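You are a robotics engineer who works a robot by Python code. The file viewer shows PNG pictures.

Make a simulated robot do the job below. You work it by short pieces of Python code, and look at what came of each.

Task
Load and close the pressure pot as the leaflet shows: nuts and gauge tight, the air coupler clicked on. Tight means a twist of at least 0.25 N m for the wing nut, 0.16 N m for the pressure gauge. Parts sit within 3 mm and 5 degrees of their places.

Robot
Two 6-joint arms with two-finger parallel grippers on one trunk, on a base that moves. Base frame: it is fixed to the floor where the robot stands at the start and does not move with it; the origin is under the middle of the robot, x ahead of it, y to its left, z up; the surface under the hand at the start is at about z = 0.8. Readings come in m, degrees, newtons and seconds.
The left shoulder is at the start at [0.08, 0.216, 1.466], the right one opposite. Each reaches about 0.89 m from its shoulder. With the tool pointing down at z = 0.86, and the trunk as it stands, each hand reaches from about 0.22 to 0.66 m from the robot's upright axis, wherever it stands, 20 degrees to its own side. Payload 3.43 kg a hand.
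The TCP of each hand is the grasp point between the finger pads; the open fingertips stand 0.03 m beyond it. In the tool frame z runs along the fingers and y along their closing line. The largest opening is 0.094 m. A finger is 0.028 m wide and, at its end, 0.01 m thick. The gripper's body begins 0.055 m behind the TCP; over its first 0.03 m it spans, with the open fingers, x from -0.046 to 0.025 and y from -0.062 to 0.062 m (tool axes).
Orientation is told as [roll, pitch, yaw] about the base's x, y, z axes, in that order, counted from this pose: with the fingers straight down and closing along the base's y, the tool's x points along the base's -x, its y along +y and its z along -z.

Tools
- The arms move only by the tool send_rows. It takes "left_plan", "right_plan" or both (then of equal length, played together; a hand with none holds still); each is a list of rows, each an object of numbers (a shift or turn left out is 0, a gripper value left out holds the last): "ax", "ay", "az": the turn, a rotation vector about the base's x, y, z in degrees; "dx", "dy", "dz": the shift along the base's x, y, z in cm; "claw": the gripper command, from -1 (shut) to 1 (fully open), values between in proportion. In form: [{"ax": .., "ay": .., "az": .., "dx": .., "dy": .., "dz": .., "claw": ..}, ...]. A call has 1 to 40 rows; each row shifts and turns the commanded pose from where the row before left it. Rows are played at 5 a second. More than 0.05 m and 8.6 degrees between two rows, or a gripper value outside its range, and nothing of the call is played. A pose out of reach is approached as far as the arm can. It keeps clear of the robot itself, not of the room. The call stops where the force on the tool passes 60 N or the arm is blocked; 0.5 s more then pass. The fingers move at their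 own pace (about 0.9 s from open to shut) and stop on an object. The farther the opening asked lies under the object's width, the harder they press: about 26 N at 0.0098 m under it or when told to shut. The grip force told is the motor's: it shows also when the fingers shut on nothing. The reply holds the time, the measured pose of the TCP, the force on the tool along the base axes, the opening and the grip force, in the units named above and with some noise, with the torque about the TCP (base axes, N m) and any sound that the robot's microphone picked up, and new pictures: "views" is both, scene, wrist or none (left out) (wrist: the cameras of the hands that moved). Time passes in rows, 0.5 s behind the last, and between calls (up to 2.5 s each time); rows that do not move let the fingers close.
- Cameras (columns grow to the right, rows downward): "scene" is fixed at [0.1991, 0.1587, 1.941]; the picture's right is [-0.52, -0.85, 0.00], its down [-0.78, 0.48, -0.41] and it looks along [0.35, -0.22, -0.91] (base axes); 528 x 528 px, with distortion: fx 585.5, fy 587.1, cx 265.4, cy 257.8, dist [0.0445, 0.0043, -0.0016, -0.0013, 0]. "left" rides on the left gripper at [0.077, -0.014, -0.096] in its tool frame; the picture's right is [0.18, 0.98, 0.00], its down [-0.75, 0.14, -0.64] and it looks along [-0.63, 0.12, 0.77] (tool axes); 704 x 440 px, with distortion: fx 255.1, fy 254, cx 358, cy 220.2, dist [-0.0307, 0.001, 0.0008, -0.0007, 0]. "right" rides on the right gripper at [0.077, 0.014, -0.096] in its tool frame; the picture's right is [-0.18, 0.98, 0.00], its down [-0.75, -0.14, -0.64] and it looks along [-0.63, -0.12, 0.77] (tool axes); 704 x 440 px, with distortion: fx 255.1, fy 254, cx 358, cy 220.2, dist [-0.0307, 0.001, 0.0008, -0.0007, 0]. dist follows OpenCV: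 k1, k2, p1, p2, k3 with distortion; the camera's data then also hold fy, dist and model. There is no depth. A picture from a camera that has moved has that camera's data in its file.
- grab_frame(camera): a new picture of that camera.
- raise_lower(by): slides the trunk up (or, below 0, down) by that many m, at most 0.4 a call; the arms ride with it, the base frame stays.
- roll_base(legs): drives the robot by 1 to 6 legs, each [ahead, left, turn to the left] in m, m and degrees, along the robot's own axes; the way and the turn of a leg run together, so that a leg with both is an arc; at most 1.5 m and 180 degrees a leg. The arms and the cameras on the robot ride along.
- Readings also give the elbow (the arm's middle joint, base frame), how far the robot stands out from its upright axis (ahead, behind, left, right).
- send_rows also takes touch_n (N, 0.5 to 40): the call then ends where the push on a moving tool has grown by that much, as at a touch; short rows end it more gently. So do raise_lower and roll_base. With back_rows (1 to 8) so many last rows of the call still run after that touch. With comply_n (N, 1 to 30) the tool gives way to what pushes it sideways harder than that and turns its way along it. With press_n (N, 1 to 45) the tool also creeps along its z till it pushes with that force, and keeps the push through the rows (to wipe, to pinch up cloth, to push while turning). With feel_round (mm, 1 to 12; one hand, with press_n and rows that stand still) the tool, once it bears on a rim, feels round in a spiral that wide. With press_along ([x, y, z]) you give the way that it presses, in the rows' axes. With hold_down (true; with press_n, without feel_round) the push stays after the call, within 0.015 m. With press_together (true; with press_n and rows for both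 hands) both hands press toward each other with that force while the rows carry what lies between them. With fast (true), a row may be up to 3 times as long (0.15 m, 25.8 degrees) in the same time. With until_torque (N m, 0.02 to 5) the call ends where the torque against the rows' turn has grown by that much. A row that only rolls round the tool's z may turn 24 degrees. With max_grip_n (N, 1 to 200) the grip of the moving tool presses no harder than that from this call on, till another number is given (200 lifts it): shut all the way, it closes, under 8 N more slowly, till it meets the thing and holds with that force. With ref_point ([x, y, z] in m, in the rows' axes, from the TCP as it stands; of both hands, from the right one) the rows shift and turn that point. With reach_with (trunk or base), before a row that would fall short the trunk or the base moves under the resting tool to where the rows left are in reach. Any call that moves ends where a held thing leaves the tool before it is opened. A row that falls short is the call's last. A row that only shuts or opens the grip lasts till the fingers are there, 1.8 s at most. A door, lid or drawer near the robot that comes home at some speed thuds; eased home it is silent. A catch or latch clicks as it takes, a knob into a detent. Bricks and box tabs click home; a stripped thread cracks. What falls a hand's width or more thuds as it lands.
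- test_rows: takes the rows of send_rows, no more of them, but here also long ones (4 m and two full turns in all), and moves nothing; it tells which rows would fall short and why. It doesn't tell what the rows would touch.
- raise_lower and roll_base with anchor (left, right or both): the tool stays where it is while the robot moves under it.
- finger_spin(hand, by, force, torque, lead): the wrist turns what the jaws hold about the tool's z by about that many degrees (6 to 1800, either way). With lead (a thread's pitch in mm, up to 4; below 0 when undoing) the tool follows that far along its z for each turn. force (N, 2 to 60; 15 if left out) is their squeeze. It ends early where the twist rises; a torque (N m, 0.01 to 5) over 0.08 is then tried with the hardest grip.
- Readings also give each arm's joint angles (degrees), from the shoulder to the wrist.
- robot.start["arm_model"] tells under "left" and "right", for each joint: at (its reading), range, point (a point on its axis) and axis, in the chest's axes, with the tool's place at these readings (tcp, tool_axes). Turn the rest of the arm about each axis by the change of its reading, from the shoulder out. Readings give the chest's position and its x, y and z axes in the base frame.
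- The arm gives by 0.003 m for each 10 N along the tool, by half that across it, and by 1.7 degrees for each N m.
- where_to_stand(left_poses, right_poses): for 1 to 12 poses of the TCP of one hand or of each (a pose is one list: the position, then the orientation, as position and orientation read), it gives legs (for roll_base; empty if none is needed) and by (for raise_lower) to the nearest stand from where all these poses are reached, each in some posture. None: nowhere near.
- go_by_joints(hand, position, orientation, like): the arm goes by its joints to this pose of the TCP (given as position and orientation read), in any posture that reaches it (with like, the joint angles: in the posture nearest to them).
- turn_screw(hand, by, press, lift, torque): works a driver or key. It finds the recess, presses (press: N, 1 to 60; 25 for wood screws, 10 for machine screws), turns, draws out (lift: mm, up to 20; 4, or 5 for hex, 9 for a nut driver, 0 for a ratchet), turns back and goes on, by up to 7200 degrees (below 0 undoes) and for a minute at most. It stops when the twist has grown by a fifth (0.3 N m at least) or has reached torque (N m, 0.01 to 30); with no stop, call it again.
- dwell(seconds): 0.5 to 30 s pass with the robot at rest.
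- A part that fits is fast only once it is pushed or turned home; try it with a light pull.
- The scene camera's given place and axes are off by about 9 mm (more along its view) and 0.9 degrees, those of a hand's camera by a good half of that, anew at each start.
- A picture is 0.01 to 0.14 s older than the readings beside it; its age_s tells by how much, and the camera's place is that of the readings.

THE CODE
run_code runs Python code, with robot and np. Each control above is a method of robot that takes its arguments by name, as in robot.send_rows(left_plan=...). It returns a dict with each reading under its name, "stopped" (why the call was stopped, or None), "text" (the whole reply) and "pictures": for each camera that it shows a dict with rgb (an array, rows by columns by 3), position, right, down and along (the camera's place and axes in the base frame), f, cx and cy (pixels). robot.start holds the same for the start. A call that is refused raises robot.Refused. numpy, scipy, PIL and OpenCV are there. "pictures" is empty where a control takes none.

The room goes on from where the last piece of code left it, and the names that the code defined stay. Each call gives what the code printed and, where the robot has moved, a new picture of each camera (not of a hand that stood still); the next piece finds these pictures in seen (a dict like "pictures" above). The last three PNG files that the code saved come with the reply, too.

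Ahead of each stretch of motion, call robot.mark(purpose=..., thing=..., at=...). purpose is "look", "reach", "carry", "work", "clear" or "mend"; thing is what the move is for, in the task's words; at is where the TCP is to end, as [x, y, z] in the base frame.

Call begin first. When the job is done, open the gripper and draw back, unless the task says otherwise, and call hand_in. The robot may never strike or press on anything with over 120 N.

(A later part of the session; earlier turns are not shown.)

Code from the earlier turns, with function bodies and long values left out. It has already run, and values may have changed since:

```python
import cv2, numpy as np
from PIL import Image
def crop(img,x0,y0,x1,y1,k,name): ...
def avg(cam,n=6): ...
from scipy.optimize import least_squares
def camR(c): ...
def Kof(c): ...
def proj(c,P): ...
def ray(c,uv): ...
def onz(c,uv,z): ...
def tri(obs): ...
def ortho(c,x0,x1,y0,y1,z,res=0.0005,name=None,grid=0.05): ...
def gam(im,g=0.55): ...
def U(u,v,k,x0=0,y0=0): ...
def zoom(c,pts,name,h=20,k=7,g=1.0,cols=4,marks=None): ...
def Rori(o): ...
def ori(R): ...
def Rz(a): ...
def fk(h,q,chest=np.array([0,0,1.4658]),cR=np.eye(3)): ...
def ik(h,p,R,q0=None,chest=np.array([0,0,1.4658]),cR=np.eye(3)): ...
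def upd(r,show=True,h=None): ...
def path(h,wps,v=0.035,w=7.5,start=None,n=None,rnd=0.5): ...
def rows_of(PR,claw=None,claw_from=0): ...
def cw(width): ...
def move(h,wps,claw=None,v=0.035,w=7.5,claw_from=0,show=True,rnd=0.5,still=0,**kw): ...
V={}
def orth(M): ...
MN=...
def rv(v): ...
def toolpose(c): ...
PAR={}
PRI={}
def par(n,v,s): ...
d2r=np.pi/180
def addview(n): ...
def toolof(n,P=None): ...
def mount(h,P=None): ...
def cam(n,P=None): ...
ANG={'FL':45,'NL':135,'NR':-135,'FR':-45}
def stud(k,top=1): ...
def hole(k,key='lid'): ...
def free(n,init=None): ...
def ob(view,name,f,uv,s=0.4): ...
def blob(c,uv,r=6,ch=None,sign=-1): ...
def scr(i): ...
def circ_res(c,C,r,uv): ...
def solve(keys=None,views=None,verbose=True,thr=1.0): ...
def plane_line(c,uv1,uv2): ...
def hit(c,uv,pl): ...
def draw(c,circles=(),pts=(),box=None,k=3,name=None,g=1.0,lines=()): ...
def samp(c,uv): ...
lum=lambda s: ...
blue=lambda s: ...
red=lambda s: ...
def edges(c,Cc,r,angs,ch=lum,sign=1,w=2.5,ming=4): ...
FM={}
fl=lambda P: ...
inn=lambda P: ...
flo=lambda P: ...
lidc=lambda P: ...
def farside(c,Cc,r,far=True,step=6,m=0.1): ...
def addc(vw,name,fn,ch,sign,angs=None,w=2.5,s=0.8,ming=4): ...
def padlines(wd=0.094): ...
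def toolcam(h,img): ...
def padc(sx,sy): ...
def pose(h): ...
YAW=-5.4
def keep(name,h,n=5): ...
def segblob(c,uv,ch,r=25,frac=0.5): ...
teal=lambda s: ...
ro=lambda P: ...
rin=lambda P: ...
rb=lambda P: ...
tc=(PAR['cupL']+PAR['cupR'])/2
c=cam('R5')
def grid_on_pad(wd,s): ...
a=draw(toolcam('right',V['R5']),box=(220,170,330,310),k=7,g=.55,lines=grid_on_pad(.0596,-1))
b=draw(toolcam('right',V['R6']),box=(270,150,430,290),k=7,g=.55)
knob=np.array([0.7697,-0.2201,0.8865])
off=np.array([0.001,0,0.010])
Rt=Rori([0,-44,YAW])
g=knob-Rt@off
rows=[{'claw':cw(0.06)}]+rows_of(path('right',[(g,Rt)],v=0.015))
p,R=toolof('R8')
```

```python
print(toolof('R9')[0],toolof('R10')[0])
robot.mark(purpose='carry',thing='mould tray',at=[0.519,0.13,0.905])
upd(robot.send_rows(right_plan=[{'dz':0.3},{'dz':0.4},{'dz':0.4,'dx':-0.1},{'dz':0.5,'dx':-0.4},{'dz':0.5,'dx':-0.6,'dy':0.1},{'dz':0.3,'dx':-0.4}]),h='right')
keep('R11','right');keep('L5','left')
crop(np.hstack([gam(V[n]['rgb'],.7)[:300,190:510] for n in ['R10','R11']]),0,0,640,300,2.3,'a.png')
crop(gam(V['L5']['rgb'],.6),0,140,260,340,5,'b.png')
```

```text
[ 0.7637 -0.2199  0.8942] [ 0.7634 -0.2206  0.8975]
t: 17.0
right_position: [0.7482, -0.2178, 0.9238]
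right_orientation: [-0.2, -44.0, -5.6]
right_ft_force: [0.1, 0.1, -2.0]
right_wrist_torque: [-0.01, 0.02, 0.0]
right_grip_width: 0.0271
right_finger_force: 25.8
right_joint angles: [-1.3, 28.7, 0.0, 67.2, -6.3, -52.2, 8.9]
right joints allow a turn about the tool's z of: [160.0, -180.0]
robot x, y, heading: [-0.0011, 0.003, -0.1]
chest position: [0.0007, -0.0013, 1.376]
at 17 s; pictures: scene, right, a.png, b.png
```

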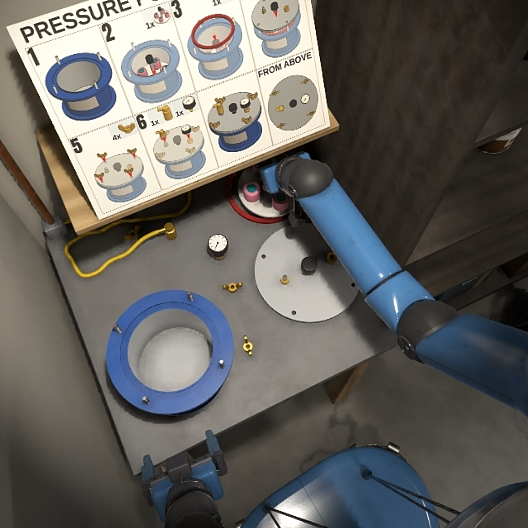

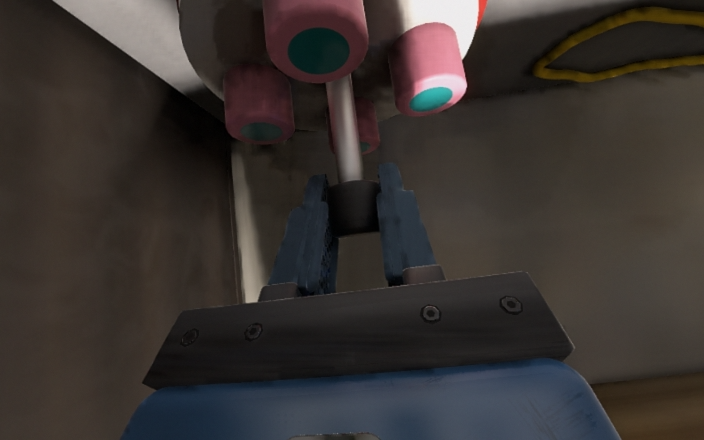

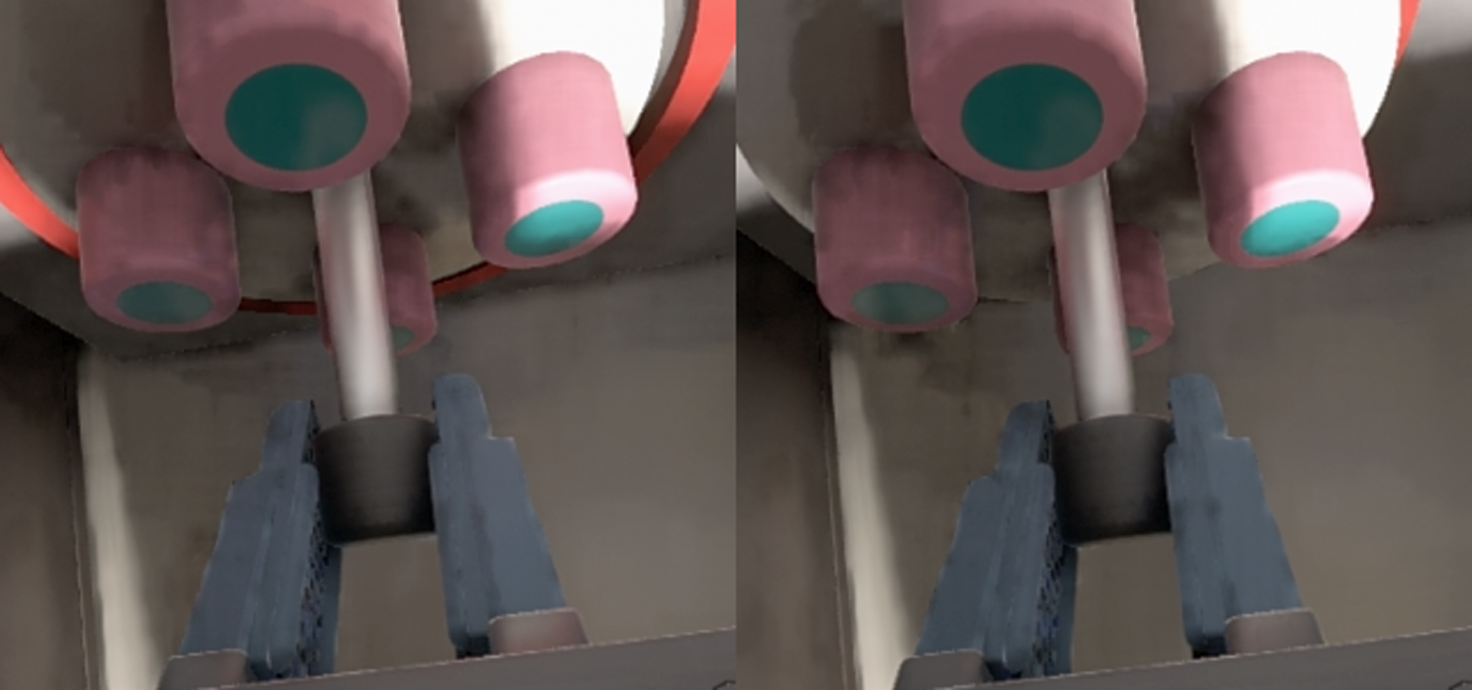

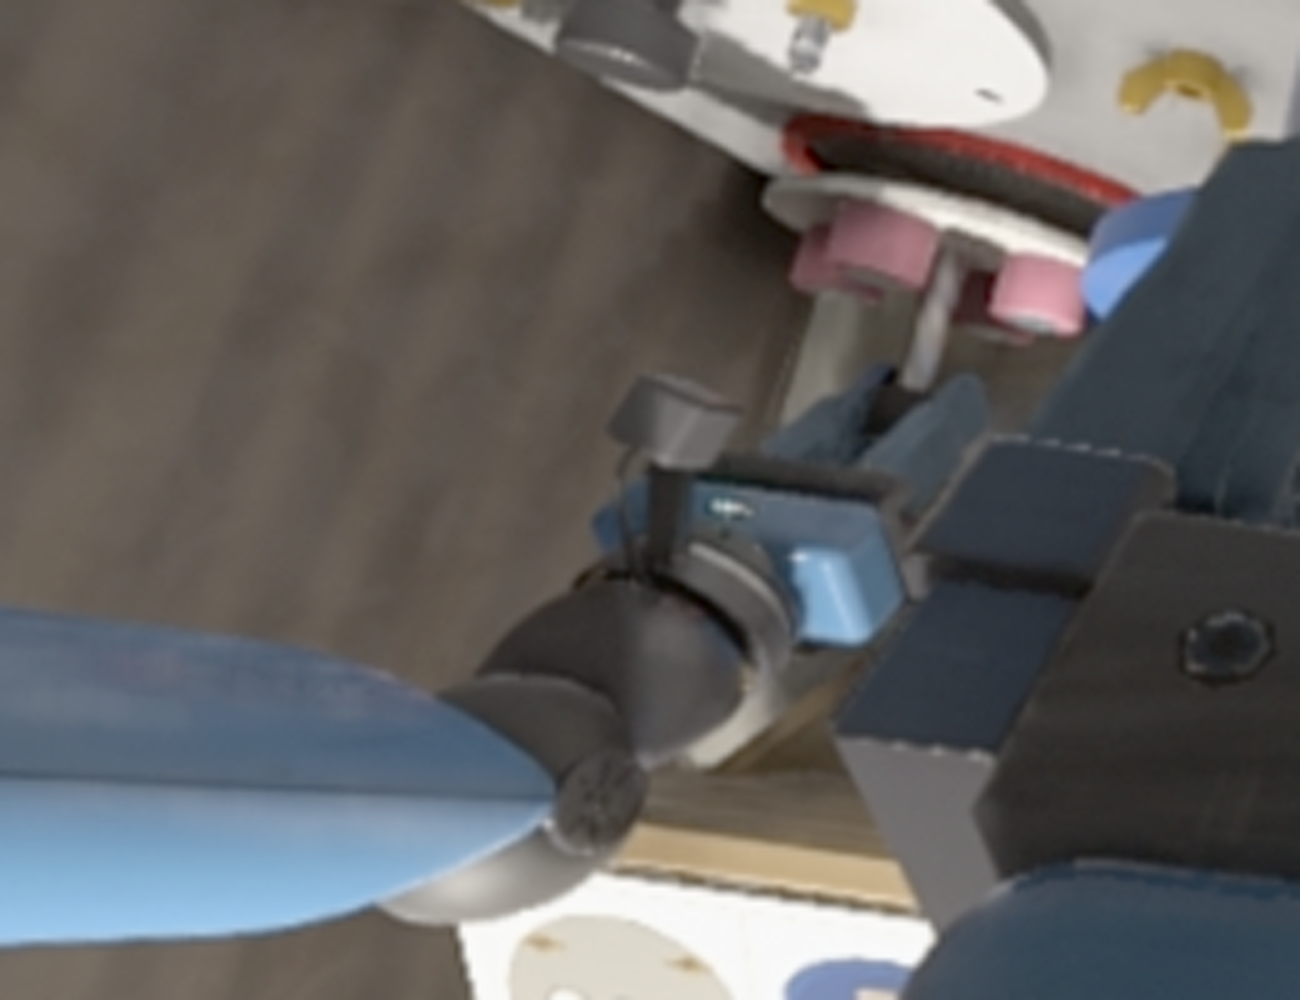

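```python
c=cam('R9'); p,R=toolof('R9')
cups=onz(c,[U(296,116,2.3,190,0),U(554,228,2.3,190,0),U(164,302,2.3,190,0)],0.835); print(cups)
tcen=(cups[1]+cups[2])/2; print(tcen, np.degrees(np.arctan2(*(cups[1]-cups[2])[[1,0]]))-90)
tray_t=R.T@(np.r_[tcen[:2],0.80]-p); cups_t=(cups-p)@R; Rg=R.copy(); print(tray_t)
Rp=Rz(90)@Rg; pot=PAR['pot'][:3]
at=lambda z: np.r_[pot[:2],z]-Rp@tray_t
wps=[([0.69,-0.205,0.975],Rg),([0.61,-0.15,1.04],Rz(25)@Rg),([0.55,-0.03,1.068],Rz(60)@Rg),(at(0.972),Rp)]
rows=rows_of(path('right',wps,v=0.025,w=5,rnd=1.0)); print(len(rows),robot.test_rows(right_plan=rows+[{'dz':-16}])['text'])
upd(robot.send_rows(right_plan=rows),h='right')
keep('R12','right');keep('L6','left');keep('S5','scene')
```

```text
[[ 0.7229 -0.2161  0.835 ]
 [ 0.7743 -0.1745  0.835 ]
 [ 0.7653 -0.2671  0.835 ]]
[ 0.7698 -0.2208  0.835 ] -5.550000827743432
[ 0.0613 -0.      0.0718]
23 every row is in reach
t: 22.1
right_position: [0.5195, 0.1314, 1.0662]
right_orientation: [-0.3, -44.1, 84.6]
right_ft_force: [0.0, -0.1, -2.1]
right_wrist_torque: [-0.03, -0.03, 0.02]
right_grip_width: 0.027
right_finger_force: 26.0
right_joint angles: [-25.8, 25.3, 0.0, 99.2, 36.6, -96.2, -45.2]
right joints allow a turn about the tool's z of: [210.0, -120.0]
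robot x, y, heading: [-0.0011, 0.003, -0.1]
chest position: [0.0008, -0.0011, 1.376]
at 22 s; pictures: scene, right
```

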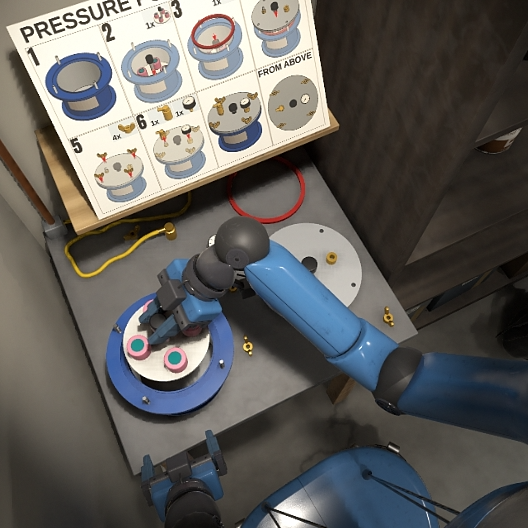

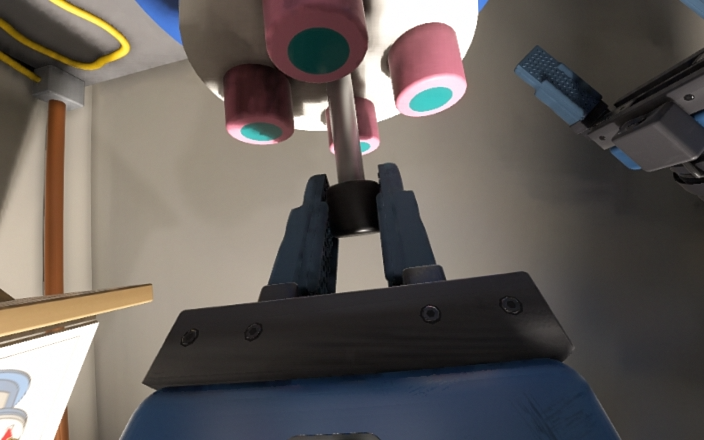

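```python
move('right',[(at(0.926),Rp)],v=0.02,show=False)
keep('R13','right');keep('L7','left');keep('S6','scene')
p,R=toolof('R13'); tb=p+R@tray_t; print(tb,pot)
cs=[(tb+[0,0,0.006],0.072),fl(PAR),inn(PAR)]
sp=[stud(k)(PAR) for k in ANG]+list(p+cups_t@R.T)
draw(cam('S6'),cs,sp,(95,275,245,425),7,'a.png',.8)
draw(cam('R13'),cs,sp,(80,0,620,220),2.6,'b.png',.8)
draw(cam('L7'),cs,sp,(200,160,430,280),6,'c.png',.8);
```

```text
[0.5203 0.1361 0.9255] [0.5203 0.1366 0.9191]
at 23 s; pictures: scene, right, a.png, b.png, c.png
```

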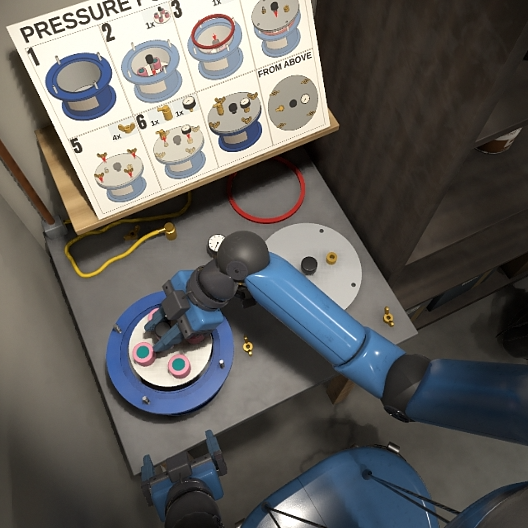

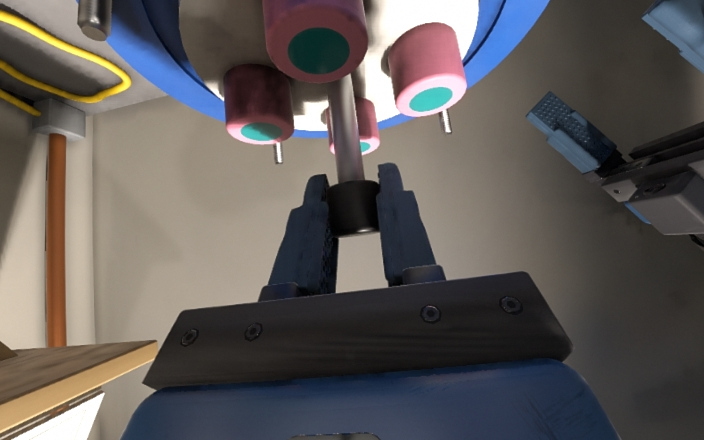

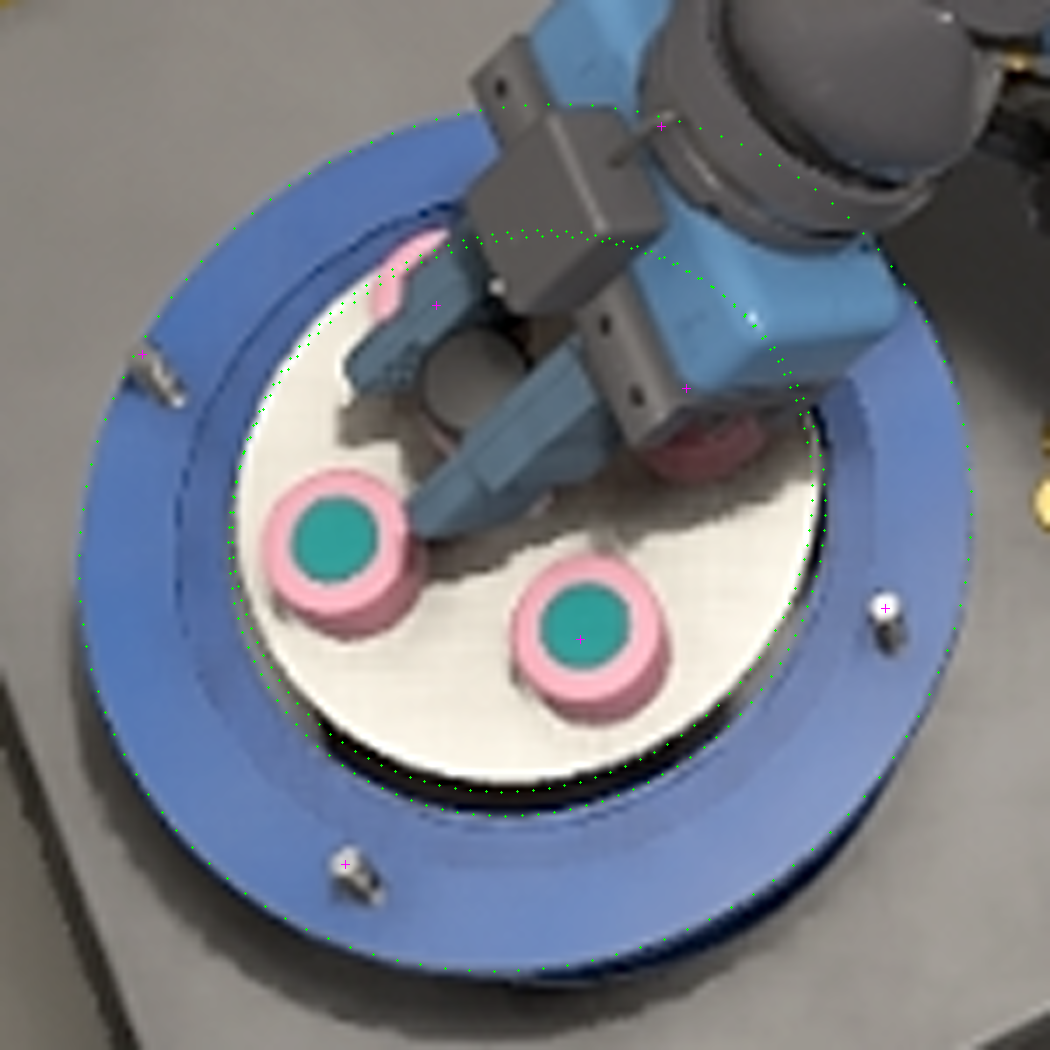

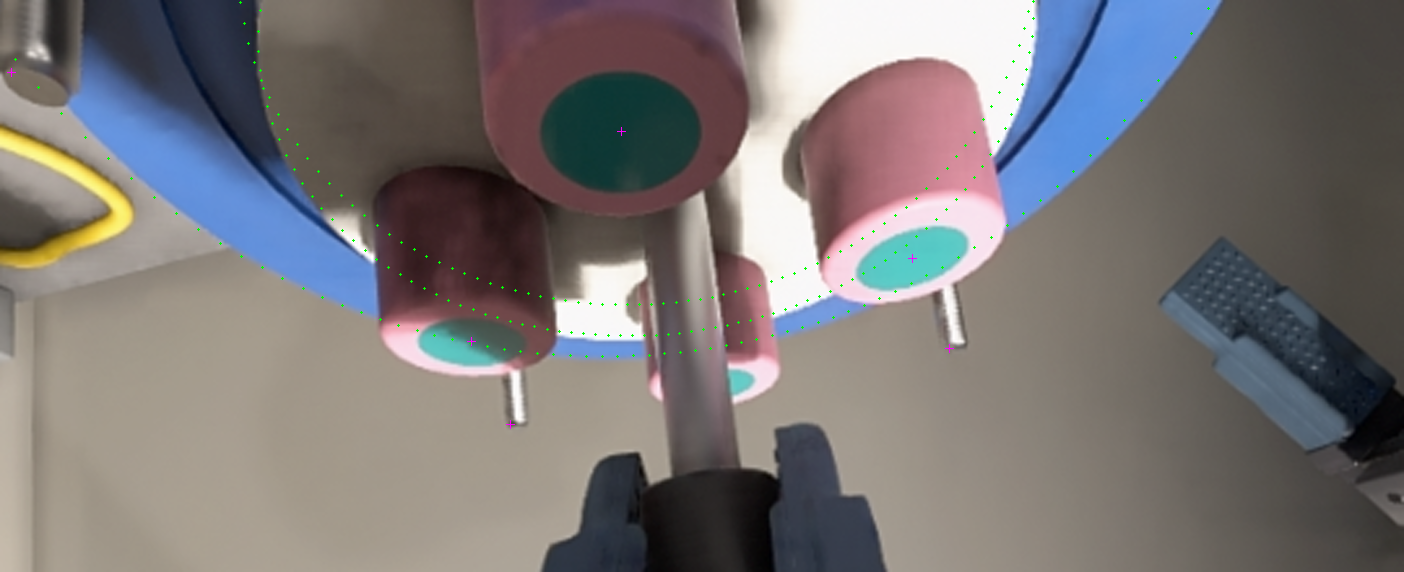

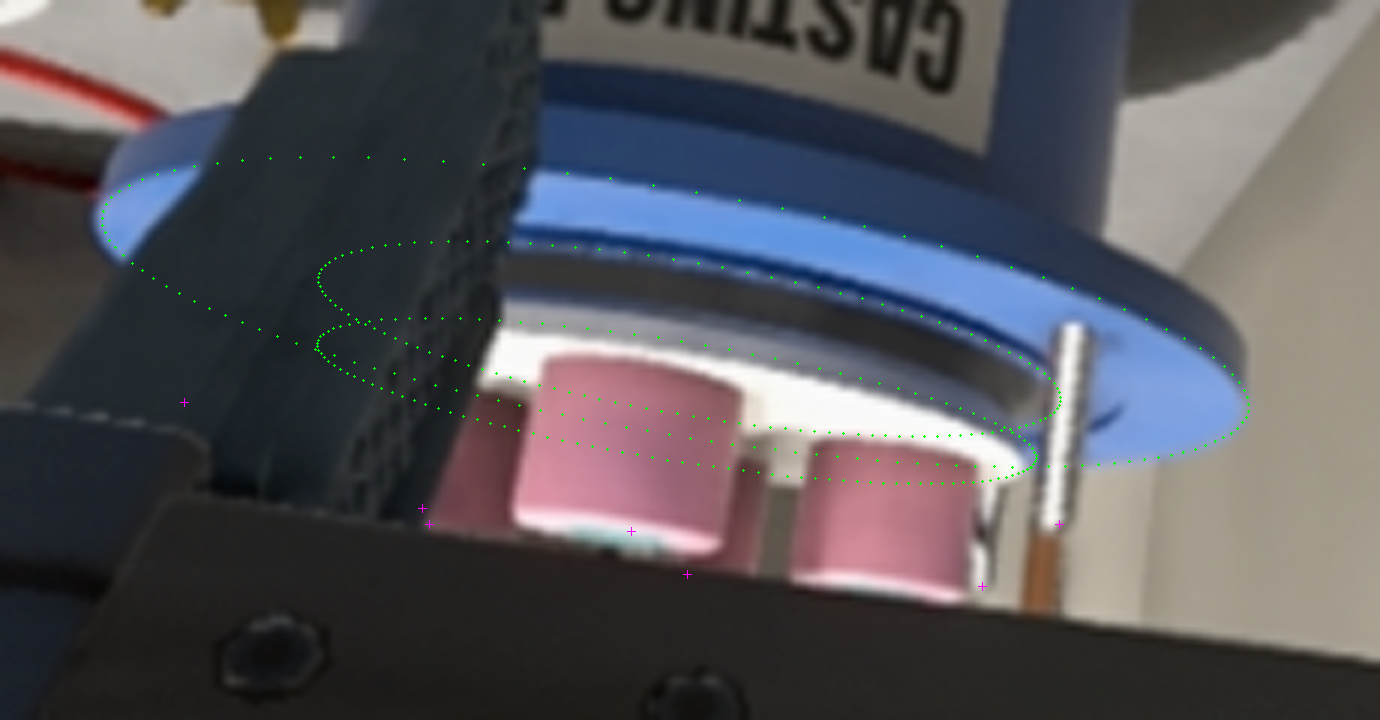

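```python
def loose(n,s=.003,a=.3): PRI['v_'+n]=(np.zeros(6),np.array([s]*3+[a*d2r]*3))
loose('R13')
for k,uv in [('FR',(36,86)),('FL',(518,424)),('NL',(958,346))]: ob('R13','stud'+k,stud(k),U(*uv,2.6,80,0),0.5)
solve(['v_R13'],['R13'],False)
addc('R13','flange',fl,blue,-1,np.r_[8:42:4,130:175:4],w=3)
print(solve(['v_R13'],['R13']),PAR['v_R13'])
p,R=toolof('R13'); tb=p+R@tray_t; print(tb-pot, ori(R))
print('cup L by scene+left',tri([(cam('S6'),U(584,627,7,95,275)),(cam('L7'),U(618,540,6,200,160))]), p+R@cups_t[1])
uv=edges(cam('S6'),tb+[0,0,.006],.072,np.r_[50:262:6],lum,-1,2.5,15)
Q=onz(cam('S6'),uv,tb[2]+.006); r=least_squares(lambda x:np.hypot(Q[:,0]-x[0],Q[:,1]-x[1])-x[2],[.52,.136,.072]); print(r.x)
c=V['R13']; st=c['st']; print(fk('right',st['right_joint angles'],np.array(st['chest position']),orth(np.array(st['chest axes']).T))[0],st['right_position'],c['position']-(camR(c).T@MN['right'][1])@MN['right'][0], st['chest axes'])
```

```text
cir ('R13', 'flange') 16 0.02 0.78
cost 9.725440576443974 28
{'v_R13': array([0.0005, 0.0002, 0.0002, 0.0031, 0.0023, 0.0036])} [ 0.0021 -0.0018 -0.0006  0.0074  0.0013 -0.0049]
[ 0.002  -0.0017  0.0058] [ -0.1025 -44.469   84.1762]
cup L by scene+left (array([0.4755, 0.1383, 0.9622]), array([0.0002, 0.0002])) [0.4761 0.1394 0.96  ]
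[0.5225 0.1335 0.0724]
[0.5198 0.1294 1.0205] [0.519, 0.1319, 1.0198] [0.5194 0.1295 1.019 ] [[1.0, 0.0, -0.0004], [0.0, 1.0, -0.0001], [0.0004, 0.0001, 1.0]]
at 23 s; pictures: none, as the robot has not moved
```

```python
rows=[{'dx':-0.21,'dy':0.2,'dz':-0.1},{'dz':-0.4}]+[{'dz':-1.0}]*10+[{'dz':-0.5}]
upd(robot.send_rows(right_plan=rows,touch_n=4),h='right')
keep('R14','right');keep('L8','left');keep('S7','scene')
crop(V['S7']['rgb'],95,265,285,425,6,'a.png');crop(gam(V['L8']['rgb'],.6),100,100,430,330,4,'b.png')
```

```text
t: 28.5
right_position: [0.5169, 0.1327, 0.9093]
right_orientation: [-0.3, -44.1, 84.5]
right_ft_force: [-0.5, 0.4, -2.4]
right_wrist_torque: [-0.01, -0.01, 0.02]
right_grip_width: 0.027
right_finger_force: 26.0
right_joint angles: [-26.0, 18.6, 0.0, 80.3, 37.5, -75.5, -60.3]
right joints allow a turn about the tool's z of: [230.0, -110.0]
robot x, y, heading: [-0.0011, 0.003, -0.1]
chest position: [0.0009, -0.0011, 1.376]
at 28 s; pictures: scene, right, a.png, b.png
```

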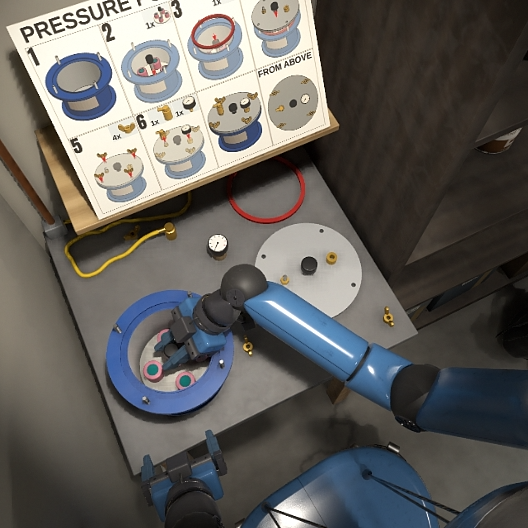

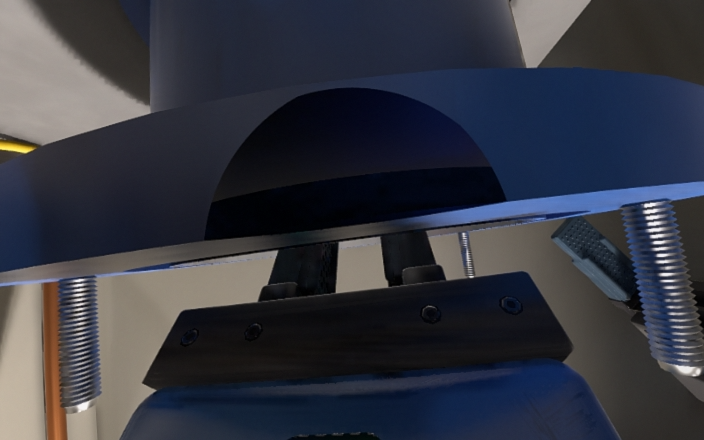

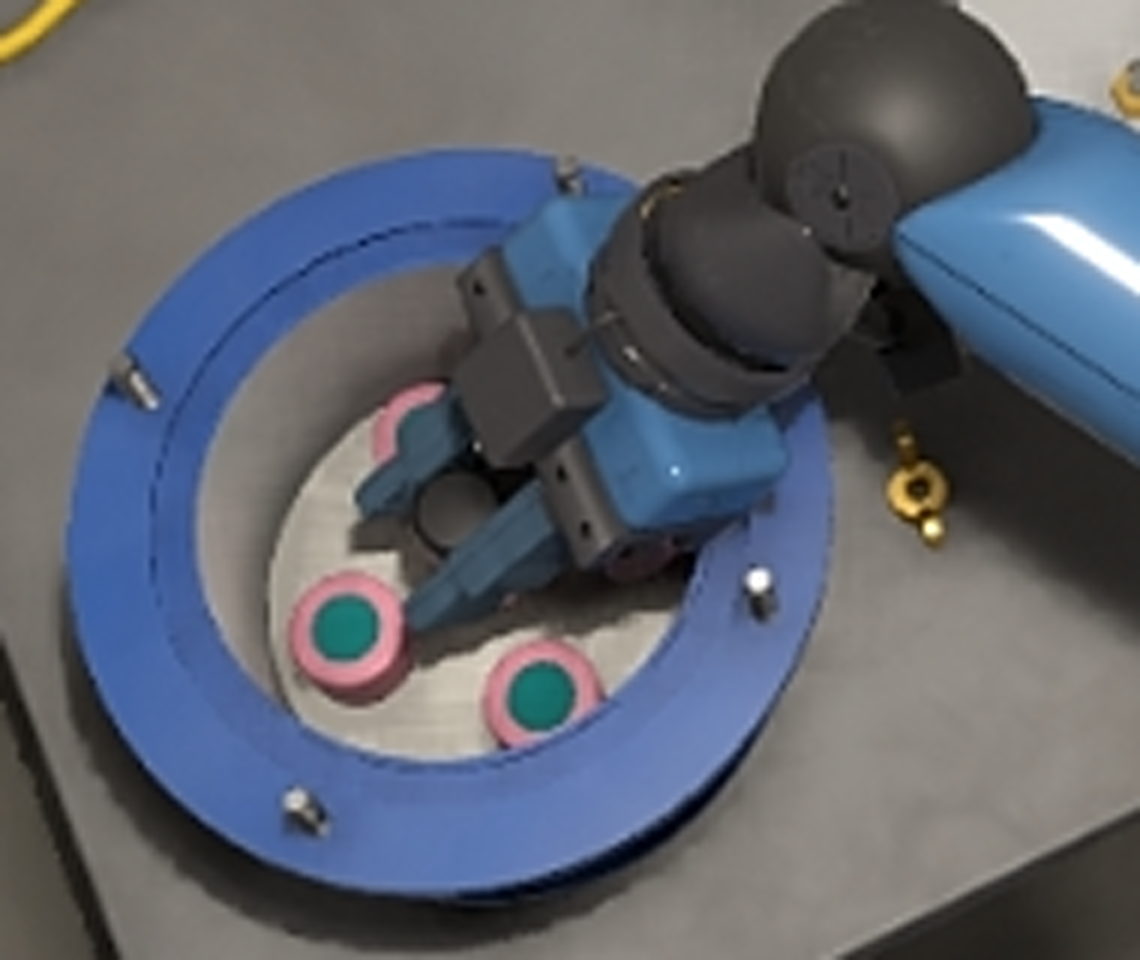

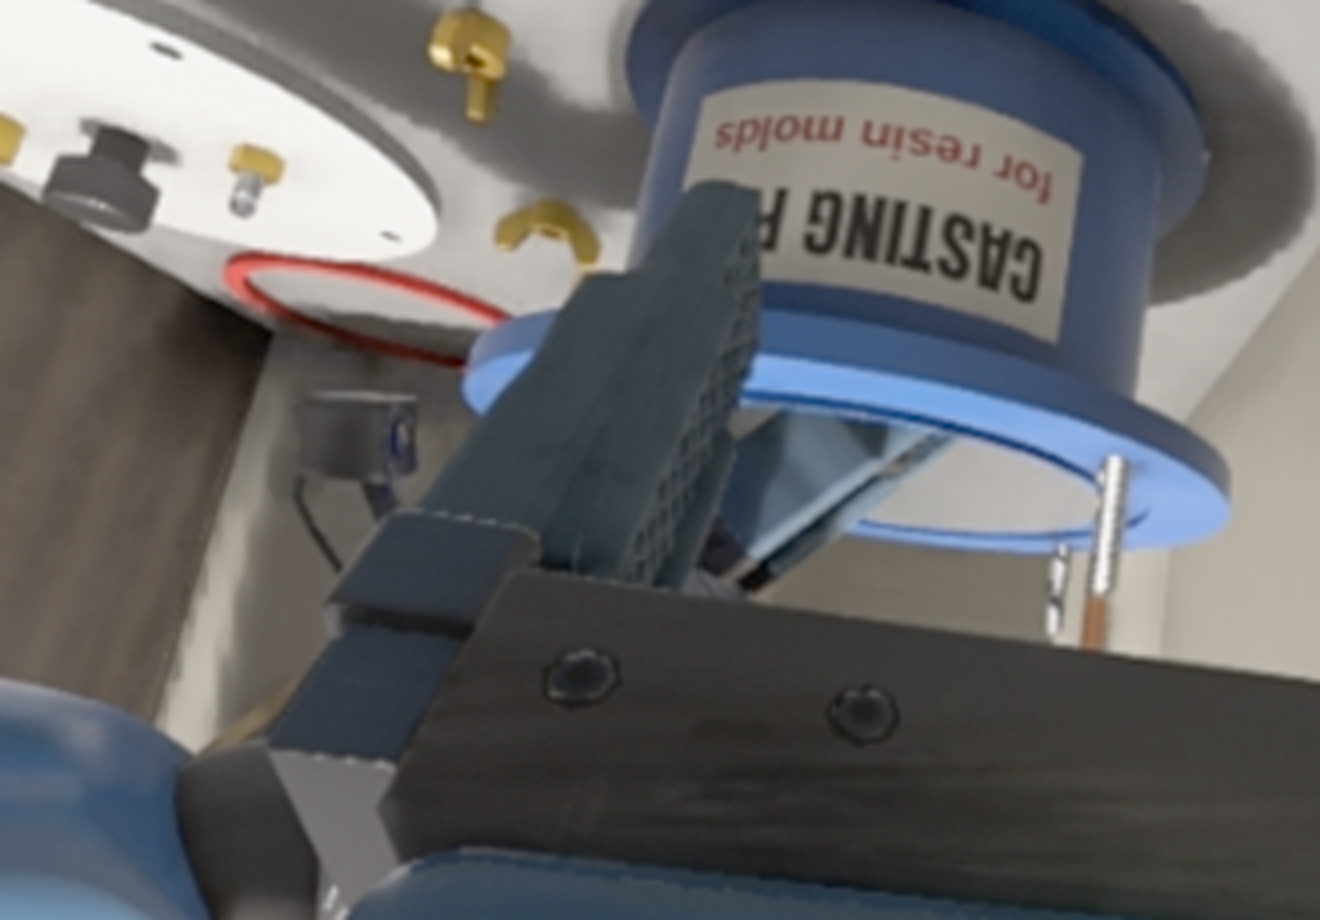

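```python
upd(robot.send_rows(right_plan=[{'dz':-0.2}]*2+[{'dz':-0.1}]*5,touch_n=2.5),h='right')
keep('R15','right');keep('S8','scene')
c=cam('S8'); 
for uv in [(152,370),(185,382)]:
    b=segblob(V['S8'],uv,teal,9); print(b,onz(c,b,0.844)[0]-pot)
```

```text
t: 30.2
right_position: [0.517, 0.1324, 0.9036]
right_orientation: [-0.2, -44.1, 84.5]
right_ft_force: [-0.1, -0.1, -1.8]
right_wrist_torque: [-0.03, 0.03, 0.01]
right_grip_width: 0.027
right_finger_force: 25.7
right_joint angles: [-26.0, 18.7, 0.0, 79.3, 37.8, -74.7, -61.0]
right joints allow a turn about the tool's z of: [230.0, -110.0]
robot x, y, heading: [-0.0011, 0.003, -0.1]
chest position: [0.0007, -0.001, 1.376]
stopped in row 6 (right hand): the force on the tool changed by as much as was asked; the commanded pose now lies on the row's line, as far along as the tool got
[152.6023 369.7628] [ 0.0047  0.0453 -0.0751]
[186.8653 383.7685] [-0.0517  0.0033 -0.0751]
at 30 s; pictures: scene, right
```

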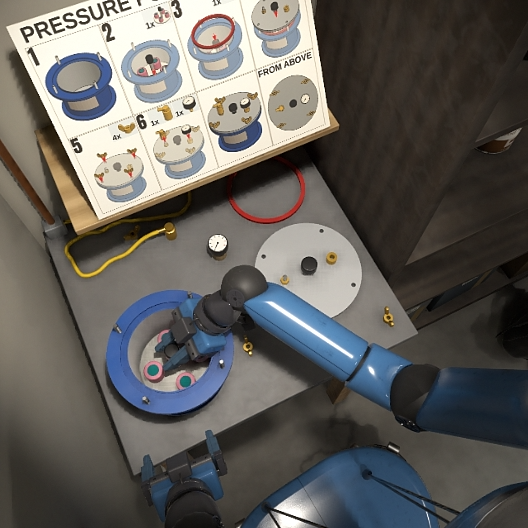

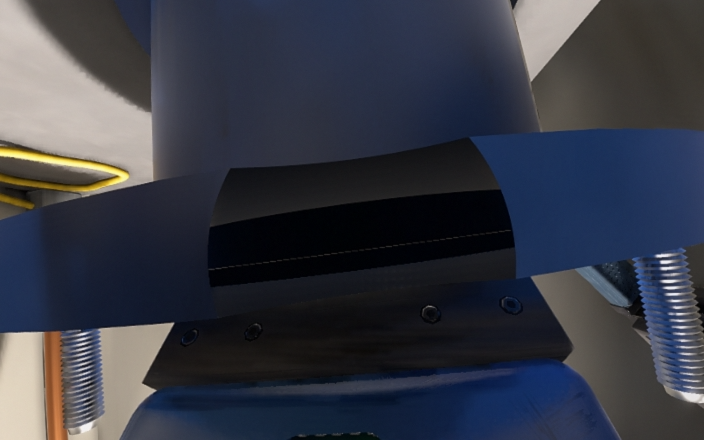

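```python
robot.mark(purpose='clear',thing='mould tray',at=[0.525,0.06,1.02])
p,R=pose('right')
rows=[{'dz':-0.05,'claw':cw(0.045)},{'claw':cw(0.045)}]+rows_of(path('right',[(p+[0,-0.004,0.03],None),(p+[0,-0.025,0.085],[0,-38,82]),([0.525,0.06,1.02],[0,-28,72])],v=0.03))
upd(robot.send_rows(right_plan=rows),h='right')
keep('R16','right');keep('S9','scene')
sp=[stud(k)(PAR) for k in ANG]
draw(cam('R16'),[fl(PAR),inn(PAR)],sp,(0,0,704,300),2.2,'a.png',.8);
```

```text
t: 32.9
right_position: [0.5248, 0.0604, 1.0191]
right_orientation: [0.1, -28.0, 71.6]
right_ft_force: [0.3, 0.9, -0.6]
right_wrist_torque: [-0.05, -0.01, -0.01]
right_grip_width: 0.0453
right_finger_force: 0.1
right_joint angles: [-24.0, 21.9, 0.0, 102.2, 21.0, -103.5, -39.0]
right joints allow a turn about the tool's z of: [210.0, -130.0]
robot x, y, heading: [-0.0011, 0.003, -0.1]
chest position: [0.0006, 0.0007, 1.3761]
at 33 s; pictures: scene, right, a.png
```

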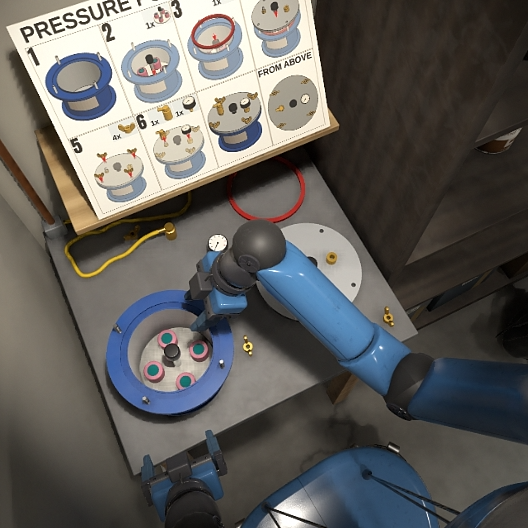

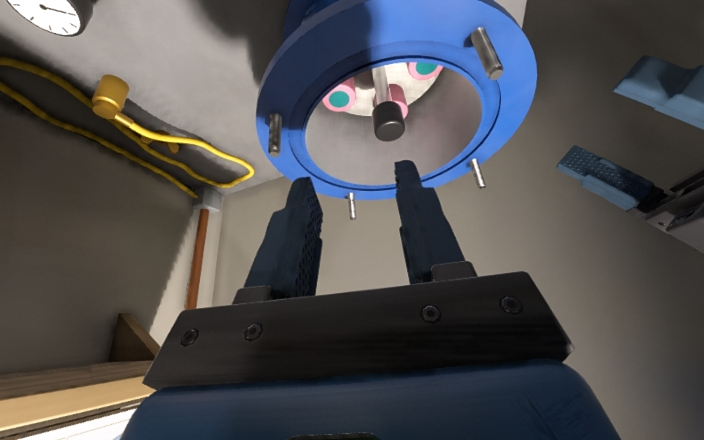

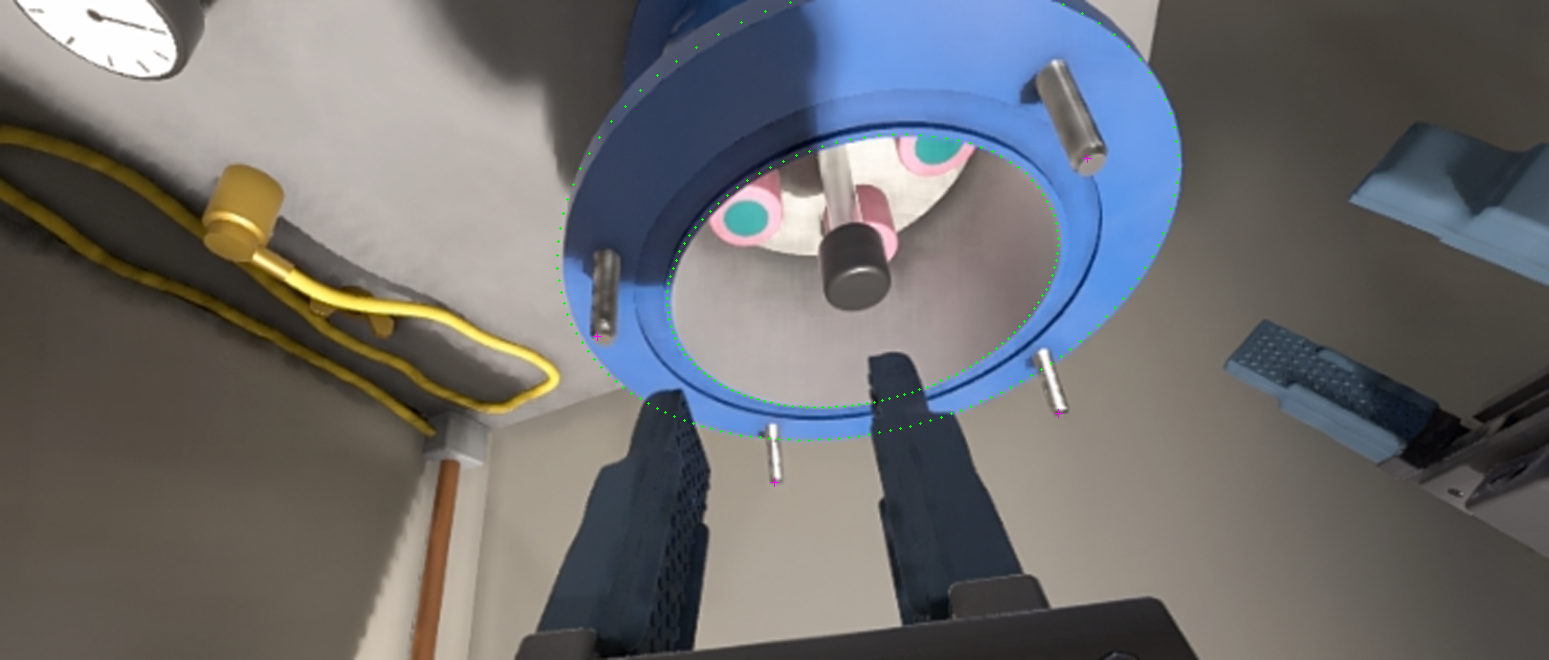

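```python
loose('R13',.0006,.1); PRI['pad']=(np.array([0.0135,0.047,0.03]),np.array([.001,.001,.001]))
for k,uv in [('FR',(602,338)),('FL',(776,480)),('NL',(1061,411)),('NR',(1090,163))]: ob('R16','stud'+k,stud(k),U(*uv,2.2),0.5)
ob('R16','gauge',free('gauge'),U(97,15,2.2),0.8)
solve(verbose=False)
par('rgo',0.089,.003);par('rgi',0.0775,.003);par('gd',0.003,.003)
go=lambda P:(P['pot'][:3],P['rgo'][0]); gi=lambda P:(P['pot'][:3],P['rgi'][0])
gob=lambda P:(P['pot'][:3]-[0,0,P['gd'][0]],P['rgo'][0]); gib=lambda P:(P['pot'][:3]-[0,0,P['gd'][0]],P['rgi'][0])
def fingermask(h,wd):
    c=cam(h); m=np.zeros((440,704),np.uint8)
    for s in(-1,1):
        P=[[x,s*(wd/2+t),z] for x in(-.0155,.0155) for z,ts in((.031,(-.001,.012)),(.004,(-.004,.02)),(-.058,(-.004,.022))) for t in ts]
        cv2.fillConvexPoly(m,cv2.convexHull(proj(c,P).astype(np.int32)),1)
    body={'left':[(250,880),(330,570),(385,470),(1085,555),(1145,685),(1245,880)],'right':[(230,880),(280,765),(335,610),(1112,530),(1193,645),(1255,880)]}[h]
    cv2.fillPoly(m,[np.array(body,np.int32)//2],1); FM[h]=cv2.dilate(m,np.ones((5,5)))>0
fingermask('right',.0453)
addc('R16','flange',fl,blue,-1,np.r_[-10:30:5,50:120:5,140:200:5]); addc('R16','inner',inn,blue,1,np.arange(0,360,6))
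addc('R16','go',go,lum,1,np.r_[25:200:6],w=1.2,ming=3); addc('R16','go2',go,lum,1,np.r_[235:265:4],w=2,ming=1.5)
addc('R16','gi',gi,lum,-1,np.r_[215:265:4],w=1.2,ming=3);addc('R16','gib',gib,lum,1,np.r_[215:265:4],w=1.5,ming=3)
fingermask('left',.094)
addc('L0','go',go,lum,1,np.r_[-85:-20:5],w=1.5);addc('L0','gob',gob,lum,-1,np.r_[-85:-50:5],w=1.5)
addc('R13','flange',fl,blue,-1,np.r_[-12:18:4,150:195:4],w=3)
sd=solve()
for k in PAR:
    if k[:2]!='v_' or np.abs(PAR[k]).max()>1e-6: print(k,PAR[k],sd[k])
draw(cam('R16'),[go(PAR),gi(PAR),inn(PAR)],[],(330,25,520,130),8,'a.png',.8);
```

```text
res ('L1', 'studFL') [-0.75 -0.67]
  res ('L2', 'studNL') [-0.06  1.13]
  cir ('R1', 'flange') 5 0.28 0.52
  res ('R13', 'studNL') [-0.8   1.02]
  res ('R16', 'studNL') [-0.25  1.07]
cost 72.15616284310622 1163
m_left [ 0.0021 -0.0068 -0.0094  0.0105  0.0011 -0.0068] [0.0004 0.0002 0.0005 0.0011 0.0013 0.0012]
m_right [ 0.0033  0.0009  0.0012 -0.0078 -0.0072 -0.0032] [0.0004 0.0002 0.0005 0.001  0.0012 0.0011]
m_scene [-0.0056 -0.0062 -0.0065 -0.0125  0.0032  0.0009] [0.0026 0.0026 0.0021 0.0023 0.0025 0.0013]
v_L0 [ 0.0005 -0.     -0.0002 -0.      0.0004  0.0011] [0.0004 0.0003 0.0004 0.0012 0.0014 0.0012]
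v_R0 [0.0002 0.0002 0.0001 0.0009 0.     0.0005] [0.0004 0.0004 0.0005 0.0013 0.0014 0.0012]
v_L1 [-0.0004 -0.0001 -0.0004 -0.0004  0.0004 -0.0007] [0.0004 0.0003 0.0003 0.001  0.0013 0.0011]
v_R1 [-0.0003  0.      0.      0.0012  0.0007  0.0011] [0.0003 0.0004 0.0004 0.0012 0.0013 0.0012]
v_L2 [-0.0004  0.0001  0.0004 -0.0008 -0.0004  0.0004] [0.0005 0.0004 0.0004 0.0011 0.0013 0.0012]
v_R2 [ 0.0003  0.0002 -0.0002  0.0007  0.0004 -0.0002] [0.0004 0.0004 0.0004 0.0013 0.0015 0.0014]
pot [ 0.5188  0.1365  0.92   -0.0932] [0.0004 0.0003 0.0006 0.0017]
rs [0.0983] [0.0001]
hs [0.0331] [0.0002]
lid [ 0.5539 -0.1885  0.8096 -0.0931] [0.0005 0.0003 0.0006 0.0012]
cupN [ 0.7261 -0.2149  0.8359] [0.0009 0.0004 0.0007]
cupL [ 0.7762 -0.173   0.836 ] [0.0008 0.0004 0.0007]
cupR [ 0.7676 -0.2651  0.8361] [0.0012 0.0006 0.0009]
gauge [ 0.687 -0.05   0.854] [0.0007 0.0004 0.0007]
nutA [ 0.3831 -0.2704  0.8093] [0.0011 0.0009 0.0038]
nutB [0.4787 0.0035 0.8104] [0.0006 0.0004 0.0008]
nutC [ 0.603  -0.0343  0.8099] [0.001  0.0007 0.0012]
port [ 0.5481 -0.2434  0.8254] [0.0006 0.0005 0.0008]
scr [ 0.0241  0.0218  0.0397 -0.0643] [0.0004 0.0002 0.0004 0.0006]
rf [0.112] [0.0002]
ri [0.075] [0.0001]
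zfloor [0.81] [0.0007]
rl [0.1122] [0.0002]
pad [0.0137 0.048  0.0294] [0.0001 0.0002 0.0008]
v_R3 [-0.0001 -0.0001 -0.0003 -0.      0.0008 -0.0001] [0.0005 0.0004 0.0005 0.0015 0.0016 0.0017]
v_R4 [-0.     -0.0001  0.0006  0.0003 -0.      0.0001] [0.0005 0.0004 0.0004 0.0014 0.0016 0.0017]
ring [ 0.773  -0.2193  0.8073] [0.0011 0.0005 0.0008]
rr [0.0882 0.0785] [0.0004 0.0003]
ztab [0.7998] [0.0008]
v_R13 [ 0.0006 -0.0001  0.0001  0.0021  0.0006 -0.0022] [0.0004 0.0004 0.0003 0.0018 0.0014 0.0018]
v_R16 [-0.0002 -0.0001  0.0001  0.0003 -0.0011  0.0001] [0.0003 0.0004 0.0003 0.0013 0.0013 0.0014]
rgo [0.0884] [0.0002]
rgi [0.0776] [0.0002]
gd [0.0027] [0.0002]
at 33 s; pictures: a.png
```

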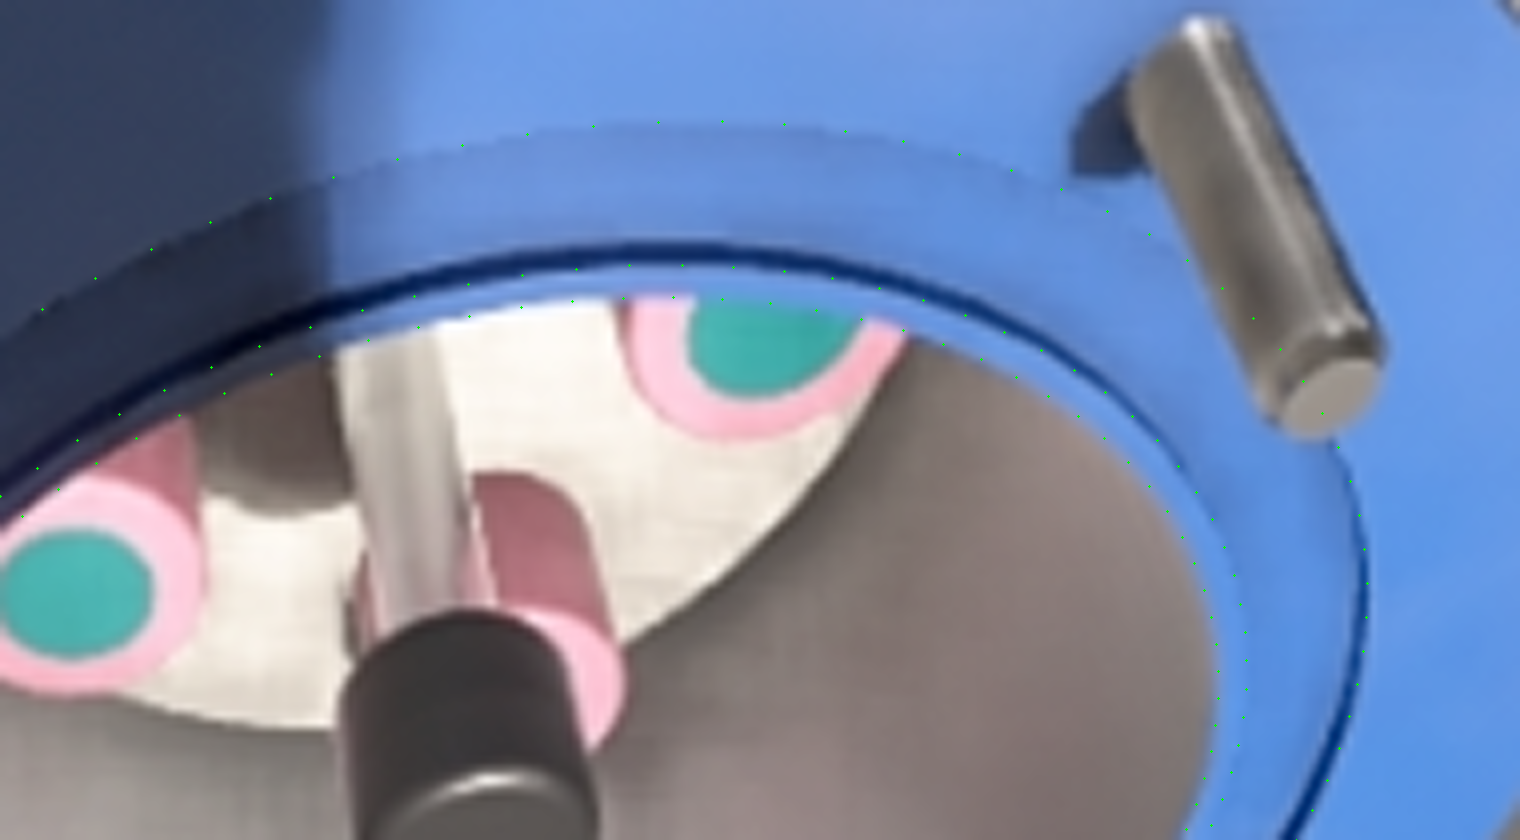

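```python
def shelf_clear(p,R):
    out=[]
    for s,r in [(0.205,0.041),(0.17,0.043),(0.135,0.041)]:
        w=p-R[:,2]*s; dx=(0.691+0.098*w[1]-w[0])*0.995; dz=1.086-w[2]
        out.append((np.hypot(max(dx,0),max(dz,0)) if max(dx,dz)>0 else max(dx,dz))-r)
    return min(out)
def check(h,wps,**kw):
    PR=path(h,wps,**kw); print('shelf clearance',round(min(shelf_clear(p,R) for p,R in zip(*PR)),4),'|',robot.test_rows(**{h+'_plan':rows_of(PR)})['text'])
pot=PAR['pot'][:3].copy()
az=125; Rr=Rori([0,-25,az-90]); corner=np.array([0.014,0,0.03])
def ring_grasp(ctr,zc=0.8015):
    gp=np.array([ctr[0]+0.083*np.cos(az*d2r),ctr[1]+0.083*np.sin(az*d2r),zc]); fw=np.array([np.cos((az-90)*d2r),np.sin((az-90)*d2r),0])
    return gp-0.004*fw-Rr@corner
g=ring_grasp(PAR['ring']); print(g)
wps=[([0.57,-0.06,0.995],[0,-26,52]),(g+[-0.075,0.01,0.075],Rr),(g+[-0.015,0,0.024],Rr)]
check('right',wps+[(g+[0,0,.012],Rr),(g,Rr)])
robot.mark(purpose='reach',thing='seal ring',at=g.tolist())
move('right',wps,claw=cw(0.026),rnd=0.7)
keep('R17','right')
draw(cam('R17'),[ro(PAR),rin(PAR),lidc(PAR)],[],(0,0,704,330),2.2,'a.png',.7);
```

```text
[ 0.7221 -0.1535  0.8346]
shelf clearance 0.0149 | every row is in reach
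t: 35.8
right_position: [0.7079, -0.1546, 0.8577]
right_orientation: [0.2, -25.5, 35.1]
right_ft_force: [0.0, 0.2, 0.1]
right_wrist_torque: [-0.03, 0.0, 0.03]
right_grip_width: 0.0262
right_finger_force: 0.1
right_joint angles: [-1.0, 35.8, 0.0, 50.1, 15.6, -65.4, -38.2]
right joints allow a turn about the tool's z of: [210.0, -130.0]
robot x, y, heading: [-0.0011, 0.003, -0.1]
chest position: [0.0006, 0.0004, 1.3761]
at 36 s; pictures: scene, right, a.png
```

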